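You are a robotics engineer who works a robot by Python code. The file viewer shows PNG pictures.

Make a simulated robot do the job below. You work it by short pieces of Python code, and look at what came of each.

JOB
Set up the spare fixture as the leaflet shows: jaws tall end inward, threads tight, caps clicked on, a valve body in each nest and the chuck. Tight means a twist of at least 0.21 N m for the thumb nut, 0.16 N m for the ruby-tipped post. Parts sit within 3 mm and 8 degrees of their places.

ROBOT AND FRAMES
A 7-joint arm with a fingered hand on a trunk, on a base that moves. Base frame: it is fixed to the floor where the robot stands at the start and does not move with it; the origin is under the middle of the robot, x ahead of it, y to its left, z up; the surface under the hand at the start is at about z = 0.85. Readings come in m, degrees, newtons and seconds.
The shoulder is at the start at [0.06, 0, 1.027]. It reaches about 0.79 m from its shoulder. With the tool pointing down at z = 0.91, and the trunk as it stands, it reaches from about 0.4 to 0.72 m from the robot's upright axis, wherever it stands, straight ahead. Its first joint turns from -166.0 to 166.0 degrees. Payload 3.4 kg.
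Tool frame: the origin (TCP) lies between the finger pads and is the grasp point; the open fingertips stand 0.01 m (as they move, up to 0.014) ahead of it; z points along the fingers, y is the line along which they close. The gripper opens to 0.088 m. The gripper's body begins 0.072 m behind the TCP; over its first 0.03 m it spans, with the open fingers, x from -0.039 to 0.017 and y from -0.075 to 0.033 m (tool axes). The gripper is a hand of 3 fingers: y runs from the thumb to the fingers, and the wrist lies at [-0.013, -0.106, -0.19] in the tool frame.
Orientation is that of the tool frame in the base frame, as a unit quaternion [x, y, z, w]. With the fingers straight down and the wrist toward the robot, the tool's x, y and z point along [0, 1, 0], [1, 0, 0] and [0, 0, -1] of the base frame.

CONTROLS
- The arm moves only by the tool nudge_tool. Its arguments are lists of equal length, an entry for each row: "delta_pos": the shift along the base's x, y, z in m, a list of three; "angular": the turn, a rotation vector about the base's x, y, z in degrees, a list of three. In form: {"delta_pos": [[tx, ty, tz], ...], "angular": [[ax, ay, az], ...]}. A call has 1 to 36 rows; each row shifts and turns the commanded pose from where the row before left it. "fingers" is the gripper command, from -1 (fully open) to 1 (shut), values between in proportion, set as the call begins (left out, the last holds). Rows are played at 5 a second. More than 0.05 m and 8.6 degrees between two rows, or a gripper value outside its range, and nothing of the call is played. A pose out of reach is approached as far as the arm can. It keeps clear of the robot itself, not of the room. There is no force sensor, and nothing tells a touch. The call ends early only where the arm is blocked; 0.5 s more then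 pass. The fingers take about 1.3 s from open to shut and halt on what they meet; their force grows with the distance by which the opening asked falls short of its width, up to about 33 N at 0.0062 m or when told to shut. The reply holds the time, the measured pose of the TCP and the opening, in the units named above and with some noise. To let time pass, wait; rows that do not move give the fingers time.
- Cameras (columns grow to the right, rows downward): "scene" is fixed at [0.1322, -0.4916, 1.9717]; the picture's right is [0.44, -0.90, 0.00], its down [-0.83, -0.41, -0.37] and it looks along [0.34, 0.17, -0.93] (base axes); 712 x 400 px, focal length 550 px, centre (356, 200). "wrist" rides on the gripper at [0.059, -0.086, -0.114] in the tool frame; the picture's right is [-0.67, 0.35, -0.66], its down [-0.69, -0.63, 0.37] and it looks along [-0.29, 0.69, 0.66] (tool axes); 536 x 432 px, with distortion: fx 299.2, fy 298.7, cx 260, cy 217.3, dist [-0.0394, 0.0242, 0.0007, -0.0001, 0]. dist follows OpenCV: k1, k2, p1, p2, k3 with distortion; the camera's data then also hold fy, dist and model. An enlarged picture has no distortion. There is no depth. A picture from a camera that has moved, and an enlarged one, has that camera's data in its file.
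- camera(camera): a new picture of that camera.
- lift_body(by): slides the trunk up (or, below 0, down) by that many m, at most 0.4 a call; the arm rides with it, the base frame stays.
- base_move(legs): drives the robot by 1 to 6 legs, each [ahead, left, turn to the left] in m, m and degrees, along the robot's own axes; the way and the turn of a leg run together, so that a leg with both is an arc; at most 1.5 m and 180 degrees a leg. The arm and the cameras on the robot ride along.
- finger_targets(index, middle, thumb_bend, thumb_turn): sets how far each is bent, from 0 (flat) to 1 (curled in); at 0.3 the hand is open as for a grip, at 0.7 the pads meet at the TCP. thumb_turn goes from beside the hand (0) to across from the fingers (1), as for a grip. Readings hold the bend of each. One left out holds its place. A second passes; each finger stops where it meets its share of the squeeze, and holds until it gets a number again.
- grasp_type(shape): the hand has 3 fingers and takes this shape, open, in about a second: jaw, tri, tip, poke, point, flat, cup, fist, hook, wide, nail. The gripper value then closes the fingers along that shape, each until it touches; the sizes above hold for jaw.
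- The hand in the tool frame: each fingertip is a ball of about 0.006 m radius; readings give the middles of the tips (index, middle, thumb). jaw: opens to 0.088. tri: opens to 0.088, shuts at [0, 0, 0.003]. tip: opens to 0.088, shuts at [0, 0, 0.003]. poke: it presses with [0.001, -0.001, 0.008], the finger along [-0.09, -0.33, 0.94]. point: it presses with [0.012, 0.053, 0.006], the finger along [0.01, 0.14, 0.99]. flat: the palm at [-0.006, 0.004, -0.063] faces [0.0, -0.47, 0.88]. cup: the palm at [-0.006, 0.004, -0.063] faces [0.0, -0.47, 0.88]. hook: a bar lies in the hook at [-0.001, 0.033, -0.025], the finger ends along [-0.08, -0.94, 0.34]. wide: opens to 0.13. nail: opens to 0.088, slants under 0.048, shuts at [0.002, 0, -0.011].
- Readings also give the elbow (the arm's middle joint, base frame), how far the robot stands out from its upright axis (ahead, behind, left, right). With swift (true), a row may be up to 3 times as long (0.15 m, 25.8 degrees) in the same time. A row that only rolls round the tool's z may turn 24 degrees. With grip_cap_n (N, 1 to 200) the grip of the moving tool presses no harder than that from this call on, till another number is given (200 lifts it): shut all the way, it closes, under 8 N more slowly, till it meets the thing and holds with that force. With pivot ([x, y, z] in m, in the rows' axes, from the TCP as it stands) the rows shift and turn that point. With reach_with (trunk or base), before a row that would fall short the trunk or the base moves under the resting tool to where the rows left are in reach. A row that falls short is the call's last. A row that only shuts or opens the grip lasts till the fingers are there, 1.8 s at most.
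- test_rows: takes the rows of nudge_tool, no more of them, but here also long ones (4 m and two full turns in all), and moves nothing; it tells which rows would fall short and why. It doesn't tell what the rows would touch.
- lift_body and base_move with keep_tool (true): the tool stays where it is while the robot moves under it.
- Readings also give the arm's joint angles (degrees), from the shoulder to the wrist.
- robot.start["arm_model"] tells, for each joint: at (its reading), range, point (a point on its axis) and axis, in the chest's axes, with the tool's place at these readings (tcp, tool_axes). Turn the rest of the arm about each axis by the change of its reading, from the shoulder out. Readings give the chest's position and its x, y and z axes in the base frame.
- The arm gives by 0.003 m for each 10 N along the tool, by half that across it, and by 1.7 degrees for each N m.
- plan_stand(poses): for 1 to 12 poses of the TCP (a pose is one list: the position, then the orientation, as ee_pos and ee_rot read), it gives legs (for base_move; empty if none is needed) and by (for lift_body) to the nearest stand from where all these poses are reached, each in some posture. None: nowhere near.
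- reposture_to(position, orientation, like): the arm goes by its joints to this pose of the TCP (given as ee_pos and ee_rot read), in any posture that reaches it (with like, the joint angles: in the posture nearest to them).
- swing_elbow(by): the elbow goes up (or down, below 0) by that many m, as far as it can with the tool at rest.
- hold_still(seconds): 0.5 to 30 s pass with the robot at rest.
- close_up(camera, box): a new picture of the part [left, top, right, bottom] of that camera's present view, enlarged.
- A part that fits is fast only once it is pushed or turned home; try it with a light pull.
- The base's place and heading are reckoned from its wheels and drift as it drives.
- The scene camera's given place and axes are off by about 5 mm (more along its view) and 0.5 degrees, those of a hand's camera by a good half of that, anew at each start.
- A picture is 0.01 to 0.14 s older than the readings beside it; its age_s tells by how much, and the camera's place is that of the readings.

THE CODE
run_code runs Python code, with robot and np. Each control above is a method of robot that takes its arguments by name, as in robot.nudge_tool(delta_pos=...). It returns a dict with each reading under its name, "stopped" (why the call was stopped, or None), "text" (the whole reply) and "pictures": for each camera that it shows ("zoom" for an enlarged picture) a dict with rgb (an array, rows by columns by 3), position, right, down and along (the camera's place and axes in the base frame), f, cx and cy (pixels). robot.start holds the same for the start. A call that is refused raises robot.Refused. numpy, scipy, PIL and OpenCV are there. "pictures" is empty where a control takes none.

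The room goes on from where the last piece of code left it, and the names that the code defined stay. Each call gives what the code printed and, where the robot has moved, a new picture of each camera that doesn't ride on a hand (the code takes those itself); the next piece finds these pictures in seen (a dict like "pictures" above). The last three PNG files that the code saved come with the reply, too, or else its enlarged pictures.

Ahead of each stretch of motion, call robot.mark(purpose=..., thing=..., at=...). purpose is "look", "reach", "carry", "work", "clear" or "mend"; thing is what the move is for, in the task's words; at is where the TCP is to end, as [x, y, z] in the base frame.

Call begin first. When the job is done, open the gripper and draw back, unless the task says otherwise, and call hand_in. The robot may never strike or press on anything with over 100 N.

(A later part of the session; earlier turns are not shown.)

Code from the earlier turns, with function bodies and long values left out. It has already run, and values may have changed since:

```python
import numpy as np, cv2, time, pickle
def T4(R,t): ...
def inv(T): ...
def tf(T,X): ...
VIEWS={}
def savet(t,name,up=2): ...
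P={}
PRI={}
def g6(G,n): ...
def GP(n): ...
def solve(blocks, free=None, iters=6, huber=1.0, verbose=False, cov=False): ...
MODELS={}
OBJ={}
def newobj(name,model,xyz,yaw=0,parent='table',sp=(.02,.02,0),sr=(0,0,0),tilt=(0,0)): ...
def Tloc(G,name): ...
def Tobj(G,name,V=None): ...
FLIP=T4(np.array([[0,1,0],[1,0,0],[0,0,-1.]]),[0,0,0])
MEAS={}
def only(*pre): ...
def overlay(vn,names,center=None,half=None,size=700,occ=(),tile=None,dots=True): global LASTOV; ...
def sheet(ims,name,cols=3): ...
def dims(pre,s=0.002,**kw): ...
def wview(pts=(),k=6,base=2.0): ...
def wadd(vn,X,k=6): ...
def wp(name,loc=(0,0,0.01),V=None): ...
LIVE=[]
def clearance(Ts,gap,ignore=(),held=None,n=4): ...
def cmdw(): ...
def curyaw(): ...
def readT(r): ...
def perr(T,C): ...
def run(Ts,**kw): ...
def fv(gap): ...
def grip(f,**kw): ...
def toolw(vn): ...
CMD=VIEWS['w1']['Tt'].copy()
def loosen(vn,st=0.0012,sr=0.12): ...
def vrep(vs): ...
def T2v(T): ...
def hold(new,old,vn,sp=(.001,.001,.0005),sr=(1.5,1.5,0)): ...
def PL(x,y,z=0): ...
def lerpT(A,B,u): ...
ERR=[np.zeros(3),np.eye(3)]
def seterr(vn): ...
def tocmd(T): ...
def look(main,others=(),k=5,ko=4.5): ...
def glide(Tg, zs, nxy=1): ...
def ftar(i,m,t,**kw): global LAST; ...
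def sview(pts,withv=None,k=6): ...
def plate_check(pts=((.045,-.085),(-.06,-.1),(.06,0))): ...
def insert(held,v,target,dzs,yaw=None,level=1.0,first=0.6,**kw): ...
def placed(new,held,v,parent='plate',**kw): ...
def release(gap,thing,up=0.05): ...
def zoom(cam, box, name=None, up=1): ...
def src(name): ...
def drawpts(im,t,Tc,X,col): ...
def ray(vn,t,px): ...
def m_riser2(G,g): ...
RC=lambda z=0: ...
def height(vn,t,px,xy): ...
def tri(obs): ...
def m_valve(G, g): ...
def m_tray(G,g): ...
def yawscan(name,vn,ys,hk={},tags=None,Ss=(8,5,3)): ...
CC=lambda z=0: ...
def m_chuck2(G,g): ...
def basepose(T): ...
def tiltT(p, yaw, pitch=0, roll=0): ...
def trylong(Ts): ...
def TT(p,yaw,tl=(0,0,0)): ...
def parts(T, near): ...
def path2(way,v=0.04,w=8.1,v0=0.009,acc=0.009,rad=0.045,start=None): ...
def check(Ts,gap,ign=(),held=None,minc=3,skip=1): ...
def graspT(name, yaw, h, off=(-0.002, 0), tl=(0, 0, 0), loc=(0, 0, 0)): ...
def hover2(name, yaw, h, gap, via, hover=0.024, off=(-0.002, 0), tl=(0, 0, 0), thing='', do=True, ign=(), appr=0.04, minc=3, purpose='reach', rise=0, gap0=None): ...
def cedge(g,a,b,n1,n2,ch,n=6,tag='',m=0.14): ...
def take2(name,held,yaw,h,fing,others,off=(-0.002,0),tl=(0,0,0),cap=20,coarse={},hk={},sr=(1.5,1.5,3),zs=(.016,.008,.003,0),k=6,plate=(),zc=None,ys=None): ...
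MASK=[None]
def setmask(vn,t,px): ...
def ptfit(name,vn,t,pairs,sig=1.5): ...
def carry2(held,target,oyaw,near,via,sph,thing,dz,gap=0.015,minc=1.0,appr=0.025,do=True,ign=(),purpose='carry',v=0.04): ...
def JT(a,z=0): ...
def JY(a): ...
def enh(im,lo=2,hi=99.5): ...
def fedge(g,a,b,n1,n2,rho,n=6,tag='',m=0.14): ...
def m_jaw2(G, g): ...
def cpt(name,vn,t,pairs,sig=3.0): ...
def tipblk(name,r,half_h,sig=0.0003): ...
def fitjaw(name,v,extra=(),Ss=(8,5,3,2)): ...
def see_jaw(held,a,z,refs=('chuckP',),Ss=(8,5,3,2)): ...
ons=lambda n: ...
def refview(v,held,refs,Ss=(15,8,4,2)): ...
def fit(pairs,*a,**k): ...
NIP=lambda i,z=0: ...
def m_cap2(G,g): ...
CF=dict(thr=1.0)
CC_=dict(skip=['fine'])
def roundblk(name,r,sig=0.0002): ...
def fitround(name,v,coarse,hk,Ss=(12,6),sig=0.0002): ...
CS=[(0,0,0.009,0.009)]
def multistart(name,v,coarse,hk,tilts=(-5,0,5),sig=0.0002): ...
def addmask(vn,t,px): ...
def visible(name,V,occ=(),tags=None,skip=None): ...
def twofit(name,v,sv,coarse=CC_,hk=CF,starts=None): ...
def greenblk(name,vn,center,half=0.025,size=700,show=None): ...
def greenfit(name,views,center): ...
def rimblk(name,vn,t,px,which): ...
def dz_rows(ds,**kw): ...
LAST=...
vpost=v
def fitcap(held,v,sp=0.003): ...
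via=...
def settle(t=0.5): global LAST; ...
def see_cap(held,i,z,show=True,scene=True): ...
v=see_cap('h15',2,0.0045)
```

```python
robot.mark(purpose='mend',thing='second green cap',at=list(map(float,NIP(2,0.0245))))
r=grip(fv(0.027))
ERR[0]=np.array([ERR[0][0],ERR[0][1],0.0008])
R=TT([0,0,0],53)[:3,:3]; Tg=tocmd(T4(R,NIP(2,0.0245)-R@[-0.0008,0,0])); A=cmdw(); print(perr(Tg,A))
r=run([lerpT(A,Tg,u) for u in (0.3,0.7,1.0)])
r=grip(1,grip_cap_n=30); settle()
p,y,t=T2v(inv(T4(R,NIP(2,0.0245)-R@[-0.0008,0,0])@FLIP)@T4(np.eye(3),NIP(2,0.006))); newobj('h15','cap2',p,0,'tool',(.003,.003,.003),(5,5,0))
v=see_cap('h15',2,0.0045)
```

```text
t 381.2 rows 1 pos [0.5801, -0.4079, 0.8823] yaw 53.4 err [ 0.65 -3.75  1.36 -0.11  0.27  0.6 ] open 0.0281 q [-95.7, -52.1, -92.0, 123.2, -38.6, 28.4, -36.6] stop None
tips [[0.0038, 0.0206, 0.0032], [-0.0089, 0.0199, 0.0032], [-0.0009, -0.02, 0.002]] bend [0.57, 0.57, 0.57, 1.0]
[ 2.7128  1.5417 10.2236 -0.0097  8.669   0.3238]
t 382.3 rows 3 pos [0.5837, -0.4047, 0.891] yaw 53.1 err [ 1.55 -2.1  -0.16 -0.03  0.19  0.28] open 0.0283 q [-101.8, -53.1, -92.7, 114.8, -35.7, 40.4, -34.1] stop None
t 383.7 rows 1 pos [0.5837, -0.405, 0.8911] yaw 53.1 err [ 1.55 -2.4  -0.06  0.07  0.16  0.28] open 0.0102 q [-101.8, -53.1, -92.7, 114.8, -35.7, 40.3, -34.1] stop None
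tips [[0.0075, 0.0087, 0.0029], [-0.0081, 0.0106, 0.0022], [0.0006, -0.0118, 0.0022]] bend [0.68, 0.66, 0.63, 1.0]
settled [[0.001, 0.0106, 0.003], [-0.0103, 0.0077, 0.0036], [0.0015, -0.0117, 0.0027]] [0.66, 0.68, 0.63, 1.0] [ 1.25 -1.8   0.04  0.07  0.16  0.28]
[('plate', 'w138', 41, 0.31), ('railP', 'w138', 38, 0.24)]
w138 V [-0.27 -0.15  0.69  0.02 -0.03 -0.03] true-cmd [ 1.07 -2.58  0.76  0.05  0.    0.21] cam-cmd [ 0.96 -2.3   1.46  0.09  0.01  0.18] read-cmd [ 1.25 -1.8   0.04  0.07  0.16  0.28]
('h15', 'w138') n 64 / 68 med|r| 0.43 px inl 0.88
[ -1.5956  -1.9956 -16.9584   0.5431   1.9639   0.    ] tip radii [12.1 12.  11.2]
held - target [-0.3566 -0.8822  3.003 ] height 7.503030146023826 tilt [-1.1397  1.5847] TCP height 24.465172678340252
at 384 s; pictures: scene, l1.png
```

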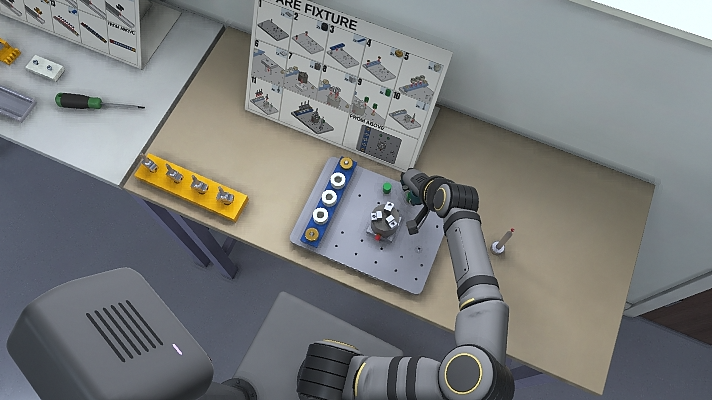

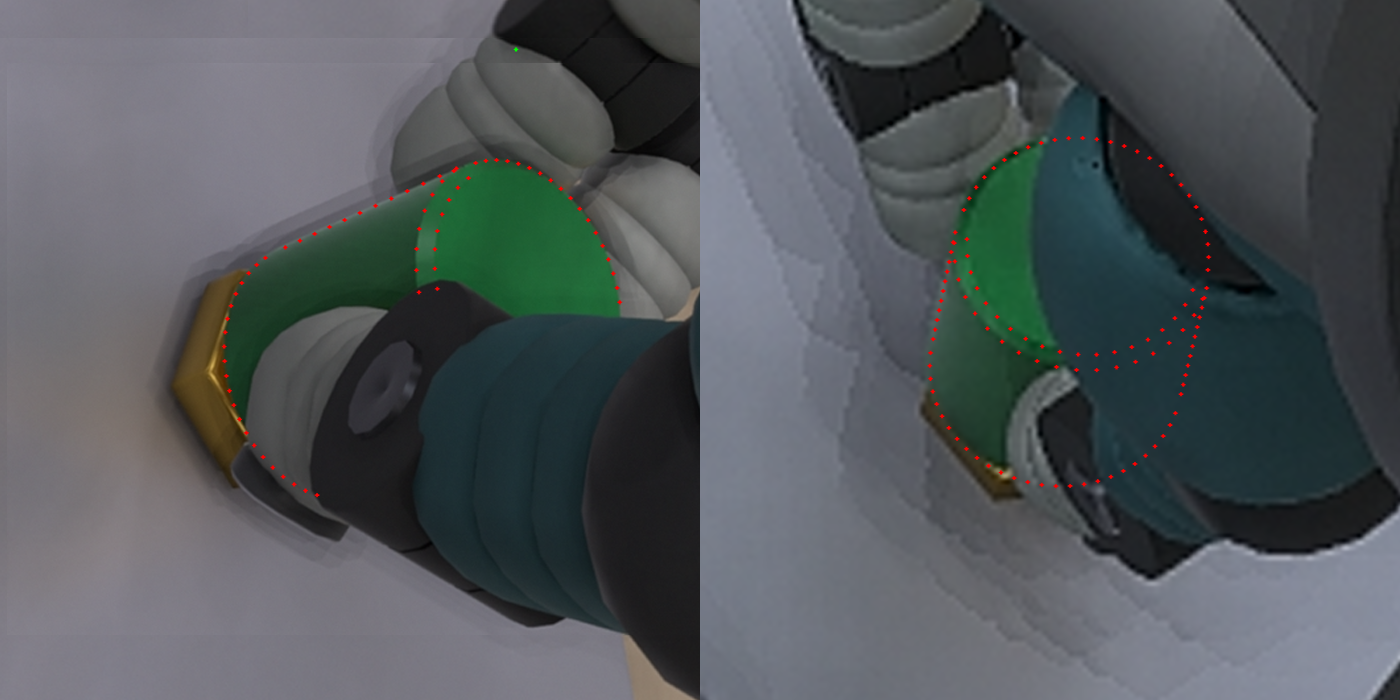

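```python
robot.mark(purpose='work',thing='second green cap',at=list(map(float,NIP(2,0.0215))))
r=dz_rows([-.0018,-.004,-.0062,-.008,-.009,-.009,-.009]); print(r['fingertips'])
v=see_cap('h15',2,0.0045)
```

```text
t 385.7 rows 7 pos [0.5792, -0.4041, 0.8874] yaw 53.0 err [-2.96 -1.5   5.24  0.18  0.12  0.25] open 0.0088 q [-102.0, -53.3, -93.4, 115.3, -35.9, 39.6, -34.1] stop None
[[0.0063, 0.003, 0.0008], [-0.0065, 0.013, 0.0038], [-0.0032, -0.0102, 0.0008]]
[('plate', 'w140', 40, 0.34), ('railP', 'w140', 38, 0.2)]
w140 V [-1.08 -1.14 -0.28 -0.05 -0.04  0.04] true-cmd [-2.84 -1.06  5.92  0.16  0.15  0.25] cam-cmd [-3.02  0.5   5.64  0.15  0.21  0.29] read-cmd [-2.96 -1.5   5.24  0.18  0.12  0.25]
('h15', 'w140') n 47 / 58 med|r| 0.35 px inl 0.74
[ -1.8694  -4.8087 -13.4608   4.6173   9.6245   0.    ] tip radii [12.4 13.1 10.6]
held - target [-2.2247 -1.2598  2.6373] height 7.137251100615027 tilt [-4.7098  9.5919] TCP height 20.619248479871732
at 386 s; pictures: scene, l1.png
```

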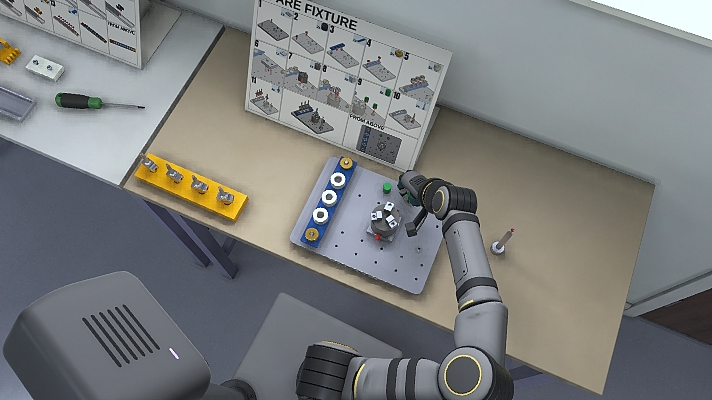

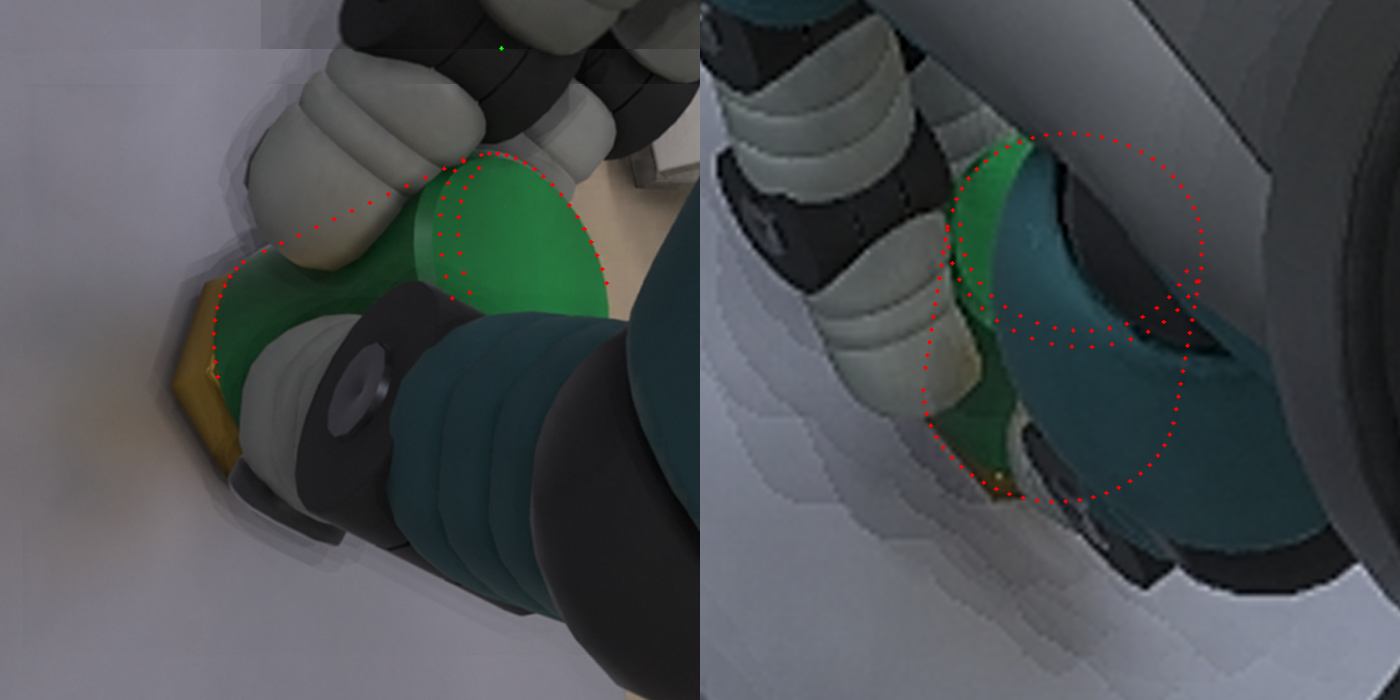

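```python
robot.mark(purpose='mend',thing='second green cap',at=list(map(float,NIP(2,0.0235))))
r=dz_rows([.001,.003,.005,.0075,.0085,.0085],fingers=fv(0.028)); settle()
MASK[0]=None
v=look(NIP(2,0.012),[PL(.045,.03),PL(.045,-.04),PL(.045,.005),PL(.045,-.085),NIP(2,0.004),PL(.088,.085,.035),PL(.1,.03),wp('capA')],k=6,ko=5); wadd(v,NIP(2,0.01),3)
refview(v,'capA',['railP'])
newobj('capB','cap2',[P['pl.nx'],P['pl.ny2'],P['pl.h']+0.0055],0,'plate',sp=(.0002,.0002,.003),sr=(1,1,0))
def capheight(name,v):
    B=[greenblk(name,v,wp(name,(0,0,.011)))]
    for hb in (10,5,2): B[0].refresh(); solve(B,only(name),iters=3,huber=hb)
    fit([(name,v,CF)],only(name),Ss=(5,3,2)); o=g6(GP,name); print(name,'height %.2f'%((o[2]-P['pl.h'])*1000),o*[1e3,1e3,1e3,1,1,1])
capheight('capB',v); PRI['capA.2']=(P['capA.2'],0.003); PRI['capA.0']=(P['pl.nx'],0.0002); PRI['capA.1']=(P['pl.ny1'],0.0002); capheight('capA',v)
src('plate_check'); print(plate_check())
sheet([overlay(v,['capB'],size=700,center=NIP(2,0.012),half=0.025),overlay(v,['capA'],size=700,center=NIP(1,0.012),half=0.025)],'l1.png')
```

```text
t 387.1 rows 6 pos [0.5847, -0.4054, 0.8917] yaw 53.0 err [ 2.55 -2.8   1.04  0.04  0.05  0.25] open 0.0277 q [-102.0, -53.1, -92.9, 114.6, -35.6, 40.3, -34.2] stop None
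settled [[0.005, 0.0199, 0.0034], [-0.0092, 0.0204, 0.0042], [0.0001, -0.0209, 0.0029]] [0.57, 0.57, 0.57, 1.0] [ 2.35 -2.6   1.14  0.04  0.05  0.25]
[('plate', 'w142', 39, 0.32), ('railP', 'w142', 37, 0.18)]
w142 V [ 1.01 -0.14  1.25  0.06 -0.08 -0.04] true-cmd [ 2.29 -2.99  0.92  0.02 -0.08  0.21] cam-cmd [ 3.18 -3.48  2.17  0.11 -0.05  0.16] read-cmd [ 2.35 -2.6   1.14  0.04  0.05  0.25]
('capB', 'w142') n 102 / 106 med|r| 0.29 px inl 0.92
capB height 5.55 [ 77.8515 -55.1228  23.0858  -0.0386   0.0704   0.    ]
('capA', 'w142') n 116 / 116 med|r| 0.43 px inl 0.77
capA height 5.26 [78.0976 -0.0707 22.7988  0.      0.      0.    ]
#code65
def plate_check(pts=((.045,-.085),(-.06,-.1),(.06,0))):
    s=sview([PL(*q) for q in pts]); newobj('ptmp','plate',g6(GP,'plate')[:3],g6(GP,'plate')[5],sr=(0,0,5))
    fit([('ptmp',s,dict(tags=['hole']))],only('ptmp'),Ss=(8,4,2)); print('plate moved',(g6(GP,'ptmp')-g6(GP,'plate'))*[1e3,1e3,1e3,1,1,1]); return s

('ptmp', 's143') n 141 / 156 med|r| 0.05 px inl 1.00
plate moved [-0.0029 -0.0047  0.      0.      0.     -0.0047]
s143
at 388 s; pictures: scene, l1.png
```

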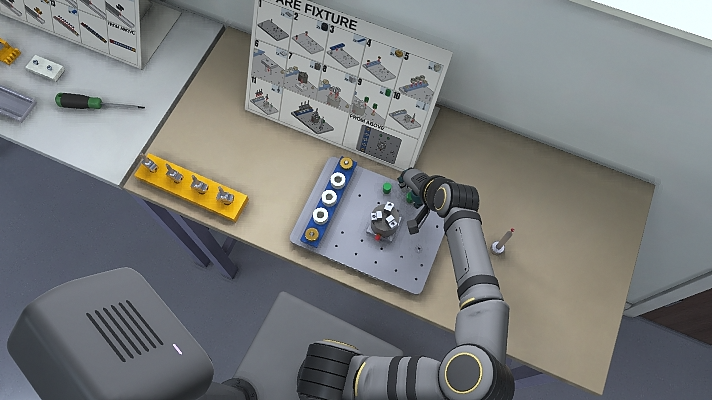

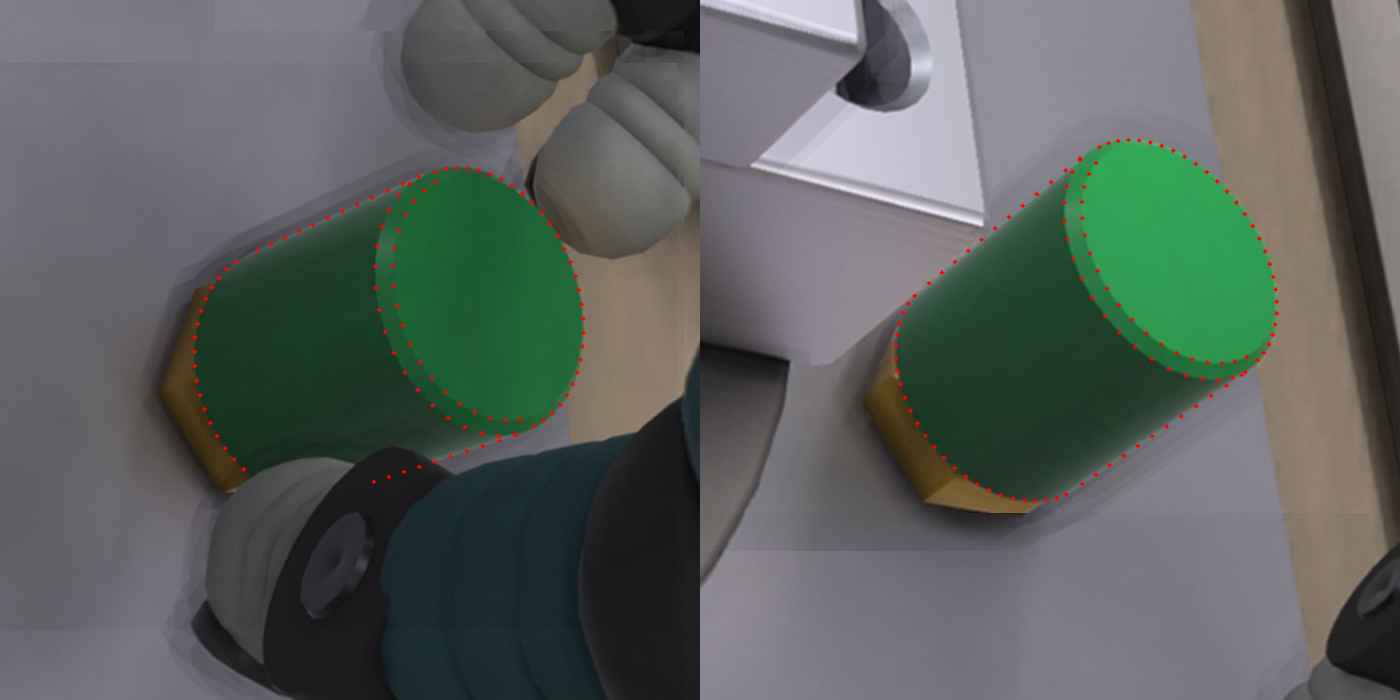

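```python
for n,k in (('capA',1),('capB',2)):
    for j,x in ((0,P['pl.nx']),(1,P['pl.ny%d'%k])): P[n+'.%d'%j]=x; PRI[n+'.%d'%j]=(x,0)
    for j in (3,4): P[n+'.%d'%j]=0; PRI[n+'.%d'%j]=(0,0)
    capheight(n,v)
robot.mark(purpose='work',thing='second green cap',at=list(map(float,NIP(2,0.0225))))
R=TT([0,0,0],53)[:3,:3]; Tg=tocmd(T4(R,NIP(2,0.0232)-R@[-0.002,0.0006,0])); print(perr(Tg,cmdw()))
r=run([Tg],grip_cap_n=25); r=ftar(0.655,0.655,0.68)
r=dz_rows([-.002,-.004,-.0055,-.006,-.006]); print(r['fingertips'],r['bend'])
def look_cap(name,i):
    v=look(NIP(i,0.012),[PL(.045,.03),PL(.045,-.04),PL(.045,.005),PL(.045,-.085),NIP(i,0.004),PL(.088,.085,.035),PL(.1,.03),wp('capA')],k=6,ko=5); wadd(v,NIP(i,0.01),3)
    refview(v,name,['railP']); capheight(name,v); capheight('capA',v); print('TCP height',(toolw(v)[2,3]-PL(0,0)[2])*1000)
    sheet([overlay(v,[name],size=700,center=NIP(i,0.012),half=0.025)],'l1.png'); return v
v=look_cap('capB',2)
```

```text
('capA', 'w142') n 115 / 116 med|r| 0.52 px inl 0.83
capA height 5.24 [78.0624  0.0014 22.782   0.      0.      0.    ]
('capB', 'w142') n 102 / 106 med|r| 0.33 px inl 0.90
capB height 5.33 [ 78.0624 -55.0354  22.8631   0.       0.       0.    ]
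[-2.1834 -0.428  -0.922  -0.0619  0.1126  0.2134]
t 388.4 rows 1 pos [0.5831, -0.406, 0.8905] yaw 53.4 err [ 3.13 -2.96  0.76 -0.15  0.26  0.4 ] open 0.0288 q [-101.8, -53.2, -92.8, 114.8, -35.6, 40.7, -34.6] stop None
t 389.6 open 0.0082 tips [[0.0048, 0.0119, 0.0041], [-0.0093, 0.0121, 0.0032], [0.0019, -0.0112, 0.003]] bend [0.64, 0.64, 0.68, 1.0] centre [-2.41  1.07] 13.01
t 390.7 rows 5 pos [0.5822, -0.4054, 0.8883] yaw 53.5 err [ 2.22 -2.37  4.56 -0.08  0.12  0.54] open 0.0077 q [-101.7, -53.2, -93.1, 115.1, -35.8, 40.1, -34.6] stop None
[[0.0051, 0.0108, 0.0043], [-0.0093, 0.0121, 0.0032], [0.0019, -0.0112, 0.003]] [0.65, 0.65, 0.67, 1.0]
[('plate', 'w144', 38, 0.33), ('railP', 'w144', 38, 0.2)]
w144 V [ 0.23  1.08 -0.27  0.02 -0.07 -0.06] true-cmd [ 1.49 -3.21  5.12 -0.11 -0.08  0.3 ] cam-cmd [ 1.04 -4.21  4.85 -0.06 -0.04  0.25] read-cmd [ 2.22 -2.37  4.56 -0.08  0.12  0.54]
('capB', 'w144') n 62 / 68 med|r| 0.37 px inl 0.89
capB height 5.38 [ 78.0624 -55.0354  22.9138   0.       0.       0.    ]
('capA', 'w144') n 109 / 116 med|r| 0.47 px inl 0.88
capA height 5.30 [78.0624  0.0014 22.8338  0.      0.      0.    ]
TCP height 21.395086555590748
at 391 s; pictures: scene, l1.png
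```

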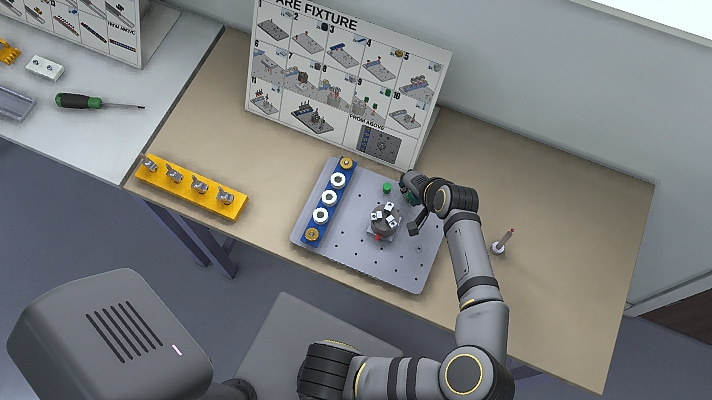

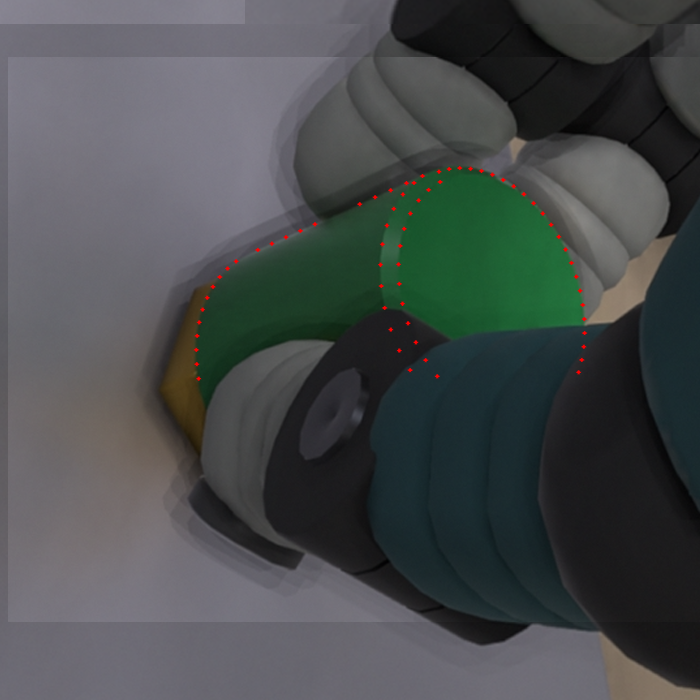

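```python
r=dz_rows([.0025,.005,.007,.008,.008,.008]); print(r['fingertips'],r['bend'])
v=look_cap('capB',2)
```

```text
t 392.1 rows 6 pos [0.5826, -0.406, 0.8908] yaw 53.4 err [ 2.63 -2.96 -0.94 -0.15  0.26  0.4 ] open 0.0078 q [-101.6, -53.0, -92.7, 114.9, -35.5, 40.7, -34.6] stop None
[[0.0051, 0.0108, 0.0043], [-0.0093, 0.0121, 0.0032], [0.0019, -0.0112, 0.003]] [0.64, 0.64, 0.68, 1.0]
[('plate', 'w145', 40, 0.35), ('railP', 'w145', 37, 0.35)]
w145 V [-0.2  -0.62  0.59  0.04 -0.06  0.03] true-cmd [ 1.65 -3.21 -0.95 -0.15  0.22  0.38] cam-cmd [ 1.88 -2.59 -0.36 -0.09  0.25  0.41] read-cmd [ 2.63 -2.96 -0.94 -0.15  0.26  0.4 ]
('capB', 'w145') n 61 / 66 med|r| 0.33 px inl 0.84
capB height 5.37 [ 78.0624 -55.0354  22.9119   0.       0.       0.    ]
('capA', 'w145') n 113 / 116 med|r| 0.50 px inl 0.88
capA height 5.24 [78.0624  0.0014 22.7736  0.      0.      0.    ]
TCP height 23.33030730338026
at 392 s; pictures: scene, l1.png
```

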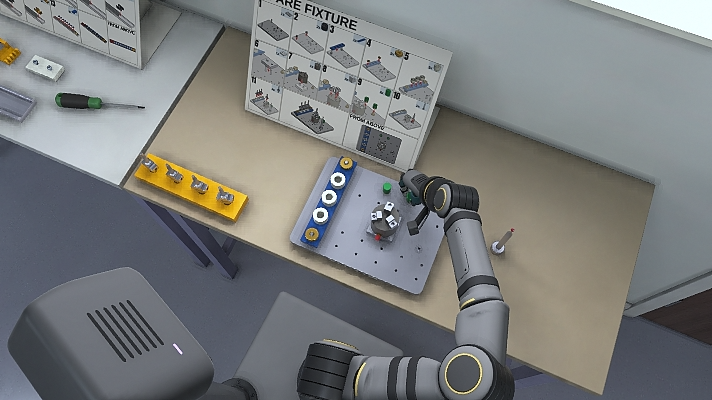

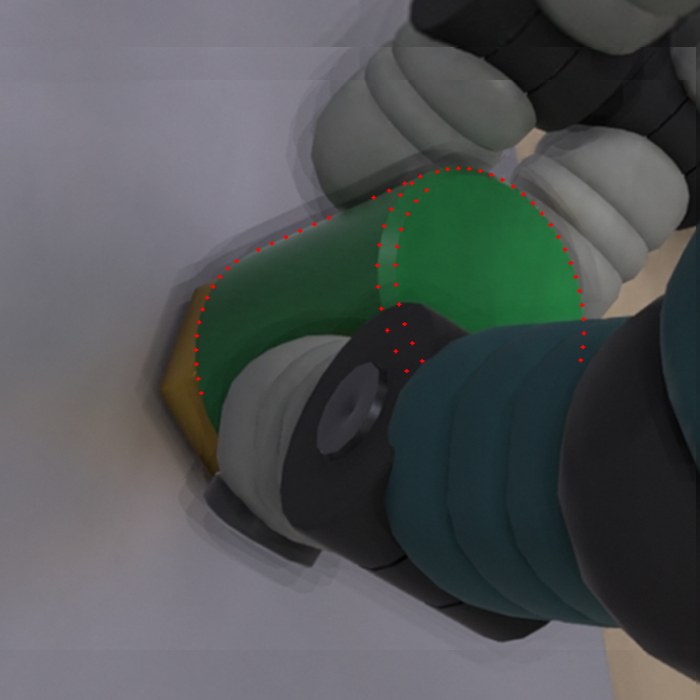

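```python
LIVE.append('capB'); release(0.034,'second green cap')
ST=lambda z=0: PL(P['pl.qx'],P['pl.qy'],z)
print(ST(),wp('post',(0,0,0)),LAST['chest position'])
c,y0,t0=parts(cmdw(),curyaw())
def rng(pre,p,y_hi,y_lo,tl=(0,0,0)):
    ys=np.arange(y_hi,y_lo-1,-10.); Ts=pre+[TT(p,y,tl) for y in ys]; txt=trylong(Ts).split('\n')[0]; return len(pre),txt[:420]
pp_=wp('post',(0,0,.085))
for yh in (100,120,135):
    pre=[TT(c+[0,0,.11],y0),TT(pp_+[0,0,.06],70),TT(pp_,70),TT(pp_+[0,0,.05],72),TT(ST(0.115),yh-10)]
    print(yh,rng(pre,ST(0.088),yh,-150))
```

```text
t 393.4 rows 1 pos [0.5813, -0.4063, 0.8935] yaw 53.4 err [ 1.33 -3.26  1.76 -0.08  0.12  0.4 ] open 0.032 q [-101.5, -53.1, -92.4, 114.8, -35.4, 40.9, -34.6] stop None
tips [[0.0047, 0.0231, 0.0038], [-0.0091, 0.0237, 0.0033], [-0.0001, -0.0243, 0.0027]] bend [0.54, 0.54, 0.56, 1.0]
[ 0.4923 -0.4676  0.8672] [ 0.5737 -0.6162  0.8496] [0.1186, -0.4303, 0.997]
100 (5, 'every row is in reach')
120 (5, 'every row is in reach')
135 (5, 'every row is in reach')
at 393 s; pictures: scene
```

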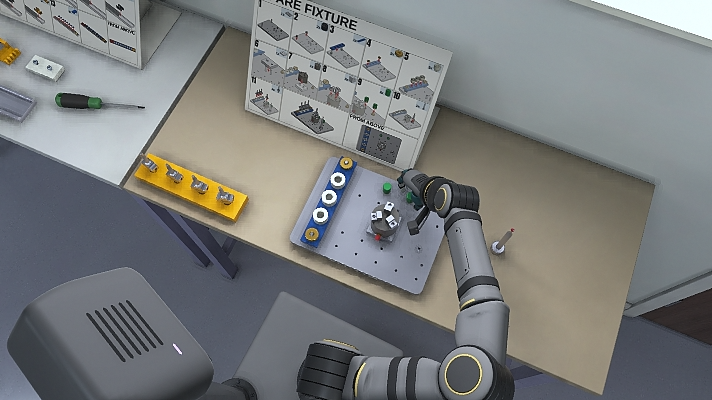

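```python
def m_post2(G,g):
    D=lambda k:G('p2.'+k); r,h,c=D('r'),D('h'),D('c')
    g.circ(0,0,h-c*.8,r-c*.2,'back',48,'top'); g.circ(0,0,D('b'),r,'front',48,'bot'); g.sil(0,0,r,.001,h-c,8,'sil'); g.circ(0,0,h,r-c,'front',48,'fine1'); g.circ(0,0,h-c,r,'front',48,'fine2')
    g.solids.append(('c',0,0,r-c,.001,h-.0002))
    g.sil(0,0,D('sr'),h+.004,D('sh'),24,'shaft'); g.circ(0,0,h,D('sr'),'front',20,'fine3'); g.solids.append(('c',0,0,D('sr')-.0002,h,D('sh')))
    g.sil(0,0,D('nr'),0.116,0.123,4,'neck'); g.solids.append(('c',0,0,0.0033,0.105,0.131))
    g.solids=g.solids
    c0=np.array([0,0,D('H')]); d=g.cam-c0; d/=np.linalg.norm(d); u=np.cross(d,[0,0,1.]); u/=np.linalg.norm(u); w=np.cross(d,u); a=np.arange(20)*np.pi/10
    g.add(c0+(D('br'))*(np.cos(a)[:,None]*u+np.sin(a)[:,None]*w),-np.sin(a)[:,None]*u+np.cos(a)[:,None]*w,np.sin(a)*w[2]>-0.6*abs(w[2]),'ruby')
    g.solids[-1]=('c',0,0,0.0012,0.105,0.1305)
MODELS['post2']=m_post2; dims('p2',0.0005,r=13.8,h=17.7,sr=6,nr=1.5,H=127.5,br=3.4); dims('p2',0.0002,c=0.9,b=0.6); dims('p2',0,sh=104); OBJ['post']['model']='post2'
PF=dict(thr=1.0); PC=dict(skip=['fine'])
prs=[('post',vpost,PF),('post','w100',PC),('post','s0',PC)]
fit([(a_,b_,PC) for a_,b_,_ in prs],only('post','p2'),Ss=(8,4),quiet=True); fit(prs,only('post','p2'),Ss=(5,3,2)); print({k:round(P[k]*1000,2) for k in P if k[:3]=='p2.'},g6(GP,'post'))
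sheet([overlay(vpost,['post'],size=700,center=wp('post',(0,0,.01)),half=0.025),overlay(vpost,['post'],size=700,center=wp('post',(0,0,.11)),half=0.025)],'l2.png')
via=[(c+[0,0,0.095],y0+2,t0),(np.array([.577,-.55,1.012]),70)]
r=hover2('post',78,0.085,0.036,via,off=(-0.0015,0),thing='ruby-tipped post',appr=0.05,hover=0.016,minc=5,do=False)
print(clearance([graspT('post',78,0.085,(-0.0015,0))],0.036))
```

```text
('post', 'w129') n 170 / 178 med|r| 0.36 px inl 0.86
('post', 'w100') n 50 / 52 med|r| 0.49 px inl 0.72
('post', 's0') n 124 / 127 med|r| 0.21 px inl 0.97
{'p2.r': np.float64(13.91), 'p2.h': np.float64(17.47), 'p2.sr': np.float64(5.97), 'p2.nr': np.float64(1.62), 'p2.H': np.float64(127.31), 'p2.br': np.float64(3.3), 'p2.c': np.float64(0.87), 'p2.b': np.float64(0.22), 'p2.sh': 104.0} [ 0.5737 -0.6161  0.      0.      0.      0.    ]
[('post', (9.3, 10, 24)), ('capB', (19.8, 0, 24)), ('capA', (24.2, 0, 0)), ('plate', (32.0, 0, 24)), ('chuckP', (36.8, 0, 27))] 0.367 0.508
12 every row is in reach
NOT RUN
[('post', (11.5, 0, 24)), ('table', (75.2, 0, 24)), ('plate', (104.2, 0, 0)), ('capB', (169.3, 0, 6))]
at 393 s; pictures: scene, l2.png
```

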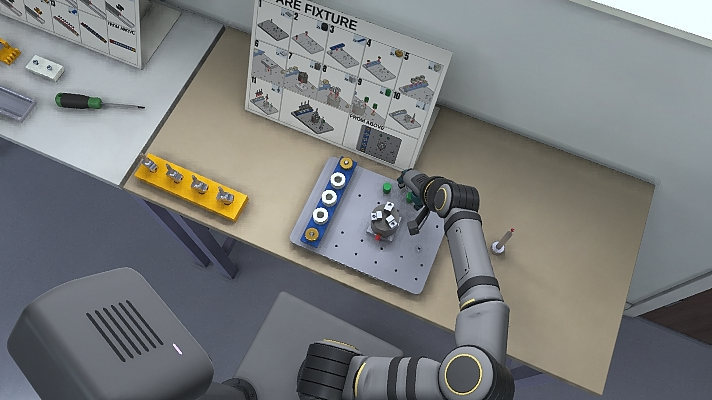

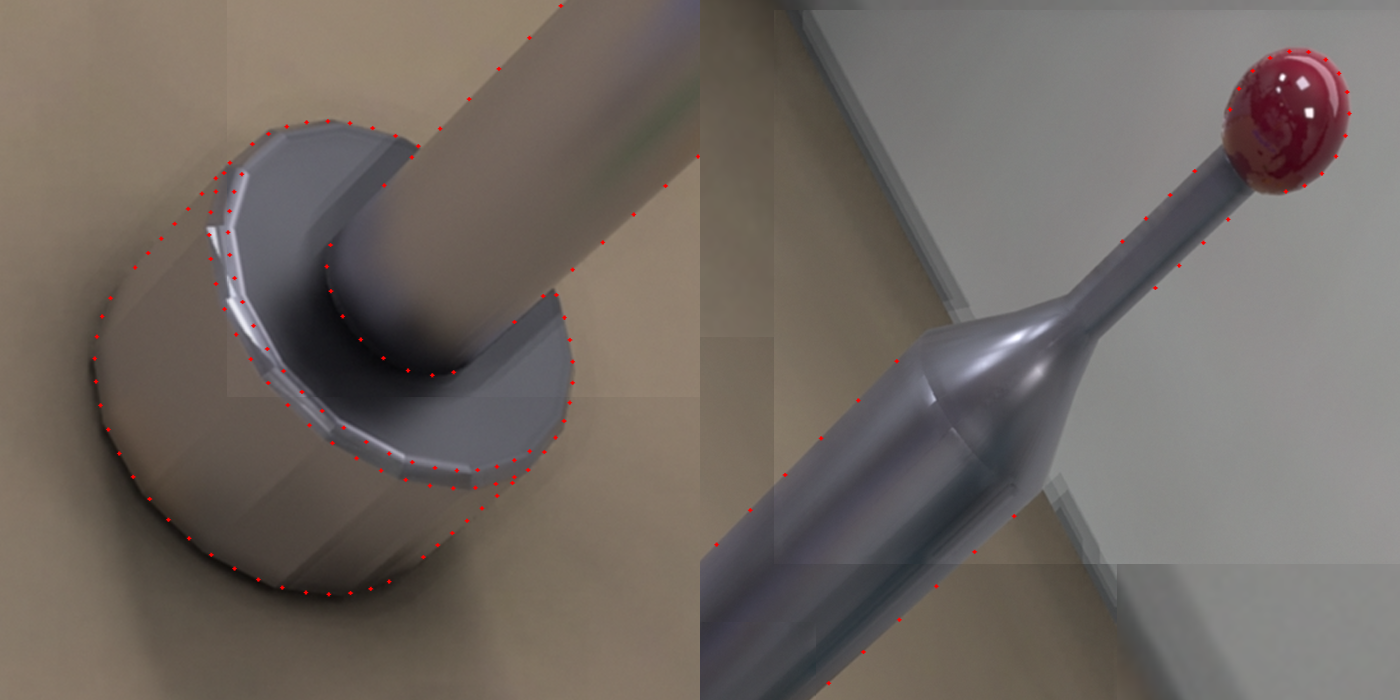

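```python
_clear0=clearance
def clearance(Ts,gap,ignore=(),held=None,n=4):
    D=[Ts[0]]
    for A_,B_ in zip(Ts[:-1],Ts[1:]): D+=[lerpT(A_,B_,u) for u in (1/3,2/3,1)]
    return [(k,(d,round(i/3,1),s)) for k,(d,i,s) in _clear0(D,gap,ignore,held,n)]
via=[(c+[0,0,0.10],y0+2,t0),(np.array([.577,-.56,1.022]),72)]
r=hover2('post',78,0.085,0.036,via,off=(-0.0015,0),thing='ruby-tipped post',appr=0.068,hover=0.016,minc=7)
if r:
    settle(); v=look(wp('post',(0,0,.01)),[wp('post',(0,0,z)) for z in (.045,.08,.11)]+[PL(-.048,-.13),PL(.045,-.13),PL(.09,-.14),PL(-.02,-.112,.005),wp('capB')],k=5.5,ko=5)
    onp=[o for o in LIVE if OBJ[o]['parent']!='table']
    prs=[('plate',v,dict(skip=['foot'],occ=['post']+onp)),('post',v,PC),('capB',v,CC_)]
    fit(prs,only('V'+v),Ss=(15,8,4,2)); vrep([v]); seterr(v); savet(VIEWS[v]['tiles'][0],'l1.png',1.5); sheet([overlay(v,['post'],size=800)],'l2.png')
```

```text
[('post', (9.3, 10.7, 24)), ('capB', (18.8, 0.0, 24)), ('capA', (23.4, 0.0, 0)), ('plate', (30.9, 0.0, 24)), ('chuckP', (36.6, 0.0, 27))] 0.366 0.516
13 every row is in reach
t 396.6 rows 13 pos [0.5704, -0.6174, 0.949] yaw 78.8 err [ 1.61 -2.98  0.18 -0.34  0.31  0.55] open 0.0345 q [-101.3, -70.0, -88.3, 72.0, -34.8, 92.7, -80.3] stop None
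elbow [0.2608, -0.6641, 1.087]
settled [[0.005, 0.0239, 0.0039], [-0.0091, 0.0237, 0.0037], [-0.0001, -0.0243, 0.0027]] [0.53, 0.53, 0.55, 1.0] [ 1.61 -2.98  0.08 -0.34  0.31  0.55]
('plate', 'w146') n 239 / 245 med|r| 0.37 px inl 0.82
('post', 'w146') n 112 / 118 med|r| 0.24 px inl 0.91
('capB', 'w146') n 79 / 79 med|r| 0.59 px inl 0.76
w146 V [-0.45 -0.22  0.28  0.   -0.    0.02] true-cmd [ 1.17 -3.43  0.27 -0.2   0.29  0.54] cam-cmd [ 0.79 -3.13  0.55 -0.2   0.29  0.55] read-cmd [ 1.61 -2.98  0.08 -0.34  0.31  0.55]
at 397 s; pictures: scene, l1.png, l2.png
```

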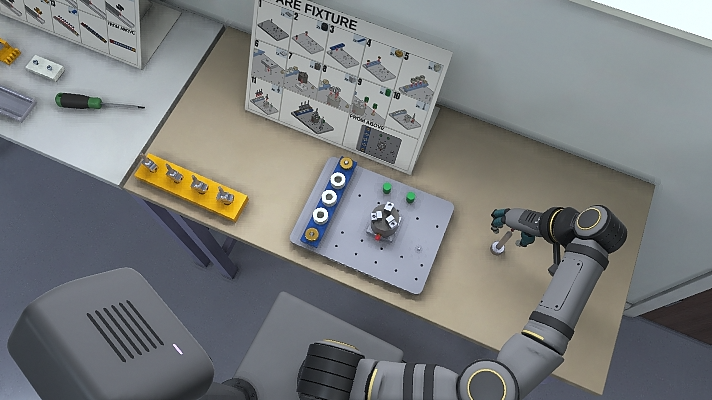

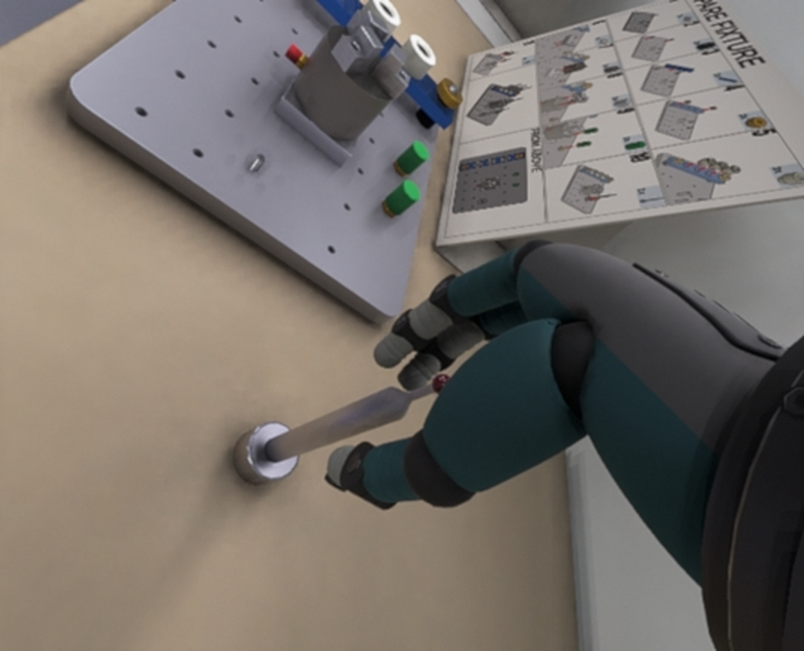

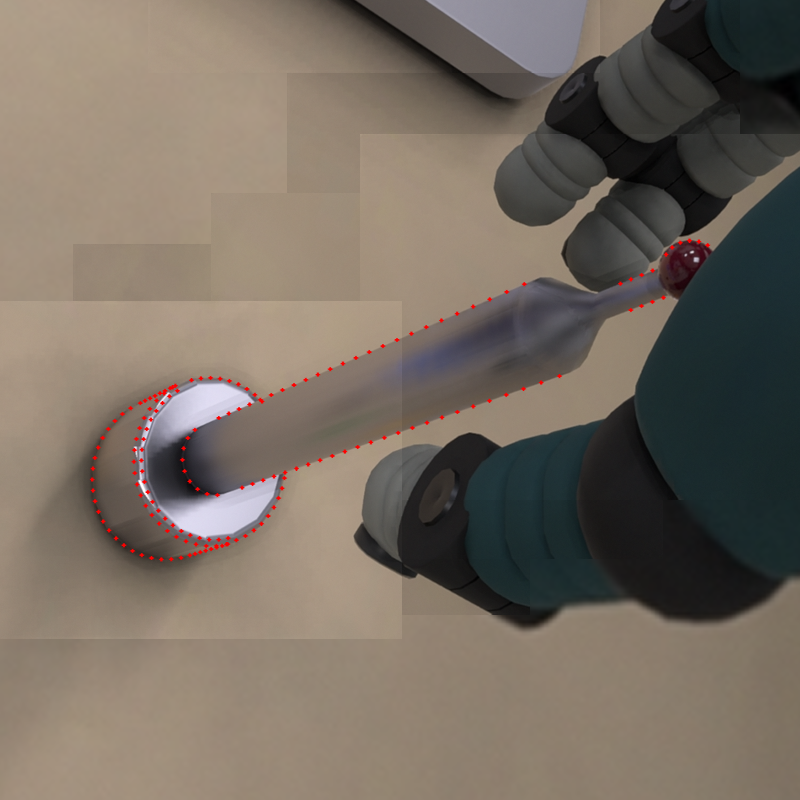

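```python
Tg=tocmd(graspT('post',78.3,0.085,(-0.0018,0.0002))); print(perr(Tg,cmdw()))
r=run(glide(Tg,[.010,.004,.001,0],2),grip_cap_n=20); r=ftar(0.678,0.678,0.695); settle()
def lookpost(name,extra=()):
    v=wview([],k=5); loosen(v,.0008,.07); To=Tobj(GP,name,VIEWS[v])
    for z,k in ((.008,6),(.045,5),(.08,5),(.11,5)): wadd(v,tf(To,(0,0,z)),k)
    for X in extra: wadd(v,X,4.5)
    return v
PT=[PL(-.048,-.13),PL(.045,-.13),PL(.09,-.14),PL(-.02,-.112,.005),wp('capB')]
v=lookpost('post',PT)
fit([('plate',v,dict(skip=['foot'],occ=['post']+onp)),('capB',v,CC_)],only('V'+v),Ss=(15,8,4,2)); vrep([v]); seterr(v)
hold('h16','post',v,sp=(.004,.004,.001),sr=(3,3,0)); P['h16.5']=0; PRI['h16.5']=(0,0); LIVE.remove('post')
fit([('h16',v,PC)],only('h16'),Ss=(25,15,8,4),quiet=True); fit([('h16',v,PF)],only('h16'),Ss=(4,3,2)); print(g6(GP,'h16')*[1e3,1e3,1e3,1,1,1],T2v(Tobj(GP,'h16',VIEWS[v])))
L=tf(inv(FLIP@Tloc(GP,'h16')),np.array(LAST['fingertips'])); print(np.round(L*1000,1))
sheet([overlay(v,['h16'],size=900)],'l1.png')
```

```text
[ -0.3091   0.5903 -14.2708   0.1988  -0.2894  -0.2364]
t 398.1 rows 4 pos [0.5697, -0.6172, 0.9355] yaw 78.3 err [ 1.21 -3.37  0.95 -0.14  0.1   0.33] open 0.0345 q [-100.1, -71.2, -88.9, 74.1, -35.4, 90.4, -80.6] stop None
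t 399.4 open 0.0037 tips [[0.0052, 0.0103, 0.004], [-0.0097, 0.0094, 0.0039], [0.0013, -0.0076, 0.002]] bend [0.66, 0.66, 0.68, 1.0] centre [-1.8   2.45] 10.52
settled [[0.0066, 0.0078, 0.0031], [-0.0084, 0.0104, 0.0027], [-0.0011, -0.0064, 0.0013]] [0.68, 0.66, 0.68, 1.0] [ 2.21 -3.27  1.15 -0.12  0.21  0.33]
('plate', 'w147') n 224 / 228 med|r| 0.39 px inl 0.88
('capB', 'w147') n 79 / 79 med|r| 0.65 px inl 0.86
w147 V [ 0.16 -0.87  0.59  0.02 -0.06  0.  ] true-cmd [ 2.05 -3.8   0.55 -0.22  0.1   0.27] cam-cmd [ 2.39 -2.98  1.14 -0.19  0.15  0.27] read-cmd [ 2.21 -3.27  1.15 -0.12  0.21  0.33]
h16 [  0.3657  -0.5838 -85.2794   0.1914   0.0156 -78.0311]
('h16', 'w147') n 113 / 142 med|r| 0.43 px inl 0.75
[  1.8048  -3.9971 -86.4847  -0.7448   0.8647   0.    ] (array([ 0.5773, -0.6154,  0.8484]), np.float64(78.02264961163962), array([-1.0249, -0.7396]))
[[ 4.7  9.5 83.6]
 [ 7.3 -5.5 83.8]
 [-9.5  1.8 85.1]]
at 400 s; pictures: scene, l1.png
```

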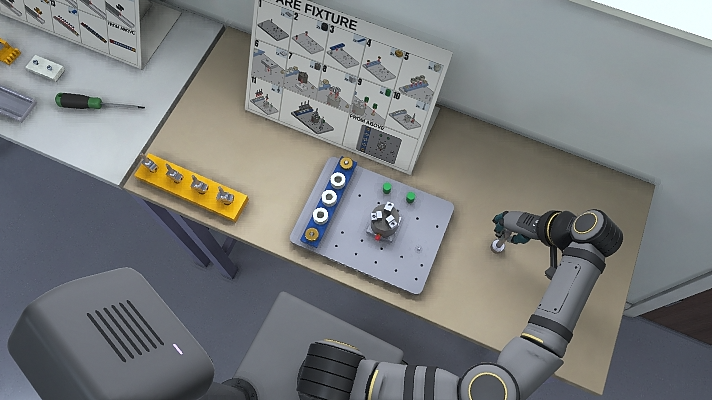

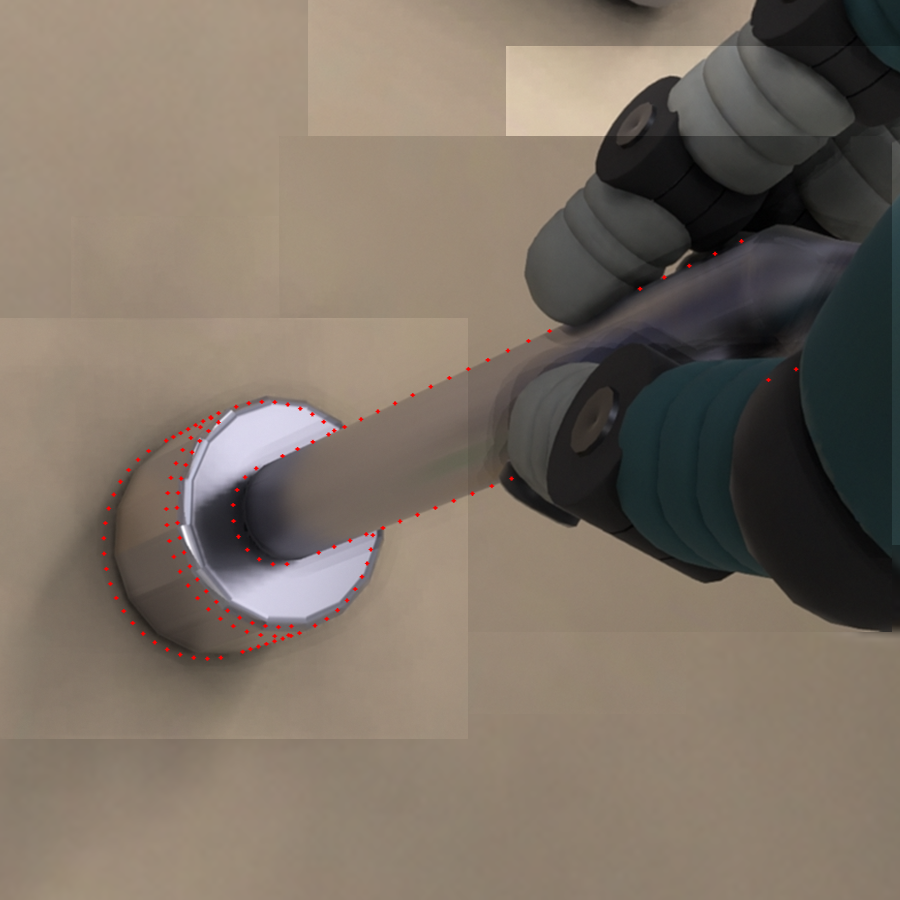

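```python
def fitpost(name,v,extra_views=()):
    o=g6(GP,name).copy(); best=None; ex=[roundblk(name,VIEWS[v]['read'],0.0004)]
    for j in (0,1): PRI[name+'.%d'%j]=(o[j],0.006)
    for j in (3,4): PRI[name+'.%d'%j]=(o[j],4.0)
    hz=-o[2]-0.003
    for tx,ty in ((0,0),(0,1.2),(0,-1.2),(1.2,0),(-1.2,0),(-1,-1.6),(1,1.6)):
        s=o.copy(); s[3]+=tx; s[4]+=ty; s[:2]-=hz*np.radians([ty,-tx])
        for j in range(6): P[name+'.%d'%j]=s[j]
        fit([(name,v,PC)],only(name),Ss=(16,9,5),extra=ex,quiet=True); fit([(name,v,PF)],only(name),Ss=(4,2),extra=ex,quiet=True)
        b=MEAS[(name,v)]; sc=np.exp(-(b(GP)*b.sig)**2/0.8).sum()/b.nvis
        if best is None or sc>best[0]: best=(sc,g6(GP,name).copy())
    for j in range(6): P[name+'.%d'%j]=best[1][j]
    L=tf(inv(FLIP@Tloc(GP,name)),np.array(VIEWS[v]['read']['fingertips'])); print('best',round(best[0],2),best[1]*[1e3,1e3,1e3,1,1,1],'tip radii',np.round(np.linalg.norm(L[:,:2],axis=1)*1000,1))
PRI['h16.2']=(-0.0852,0.0008); P['h16.2']=-0.0852
fitpost('h16',v); print(T2v(Tobj(GP,'h16',VIEWS[v])))
def m_stud(G,g):
    D=lambda k:G('st.'+k); g.sil(0,0,D('r'),0.0008,D('h')-.001,8,'sil'); g.circ(0,0,D('h'),D('rt'),'all',20,'top'); g.circ(0,0,0,D('r'),'front',20,'bot')
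MODELS['stud']=m_stud; dims('st',0.001,r=3,h=9.5,rt=2.3); newobj('stud','stud',[P['pl.qx'],P['pl.qy'],P['pl.h']],0,'plate',sp=(.001,.001,0))
sv=sview([ST(0.005)])
prs=[('stud',n,dict(thr=1.5)) for n in ('w146','w147','w90','w91',sv)]
fit(prs,only('stud','st'),Ss=(8,5,3,2)); print(g6(GP,'stud')*1000,{k:round(P[k]*1000,2) for k in P if k[:3]=='st.'})
sheet([overlay(n,['stud'],size=400,center=ST(0.005),half=0.012) for _,n,_ in prs]+[overlay(v,['h16'],size=400,center=wp('post',(0,0,.01)),half=0.025)],'l1.png',3)
PS=[(0.008*np.cos(a),0.008*np.sin(a),0.006,0.006) for a in np.arange(6)*np.pi/3]+[(0,0,z,0.006) for z in (.006,.025,.04,.055,.07)]
c,y0,t0=parts(cmdw(),curyaw())
viaP=[(c+[-0.004,0.008,0.052],y0+5,t0)]
carry2('h16',ST(0.0165),125,125,viaP,PS,'ruby-tipped post',0.012,appr=0.022,gap=0.008,do=False)
```

```text
best 0.64 [  2.4645  -4.4504 -84.9751  -1.0594   0.4798   0.    ] tip radii [10.6  9.1  9.7]
(array([ 0.5779, -0.6149,  0.8499]), np.float64(78.02512018949315), array([-0.7136, -1.1273]))
('stud', 'w146') n 44 / 46 med|r| 0.40 px inl 0.75
('stud', 'w147') n 45 / 46 med|r| 0.29 px inl 0.73
('stud', 'w90') n 3 / 5 med|r| 1.30 px inl 0.33
('stud', 'w91') none
('stud', 's148') n 46 / 46 med|r| 0.42 px inl 0.91
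[ -19.8515 -111.9043   17.5372    0.        0.        0.    ] {'st.r': np.float64(2.87), 'st.h': np.float64(9.85), 'st.rt': np.float64(2.86)}
tool [ 0.4918 -0.4719  0.9687] 125.0 [ 1.0594 -0.4798  0.    ]
[('plate', (6.6, 9.0, 53)), ('table', (22.3, 0.0, 48)), ('riserP', (42.5, 9.0, 52)), ('chuckP', (44.6, 8.7, 52)), ('jawA', (48.5, 9.0, 12))] 0.432 0.505
11 every row is in reach
NOT RUN
at 400 s; pictures: scene, l1.png
```

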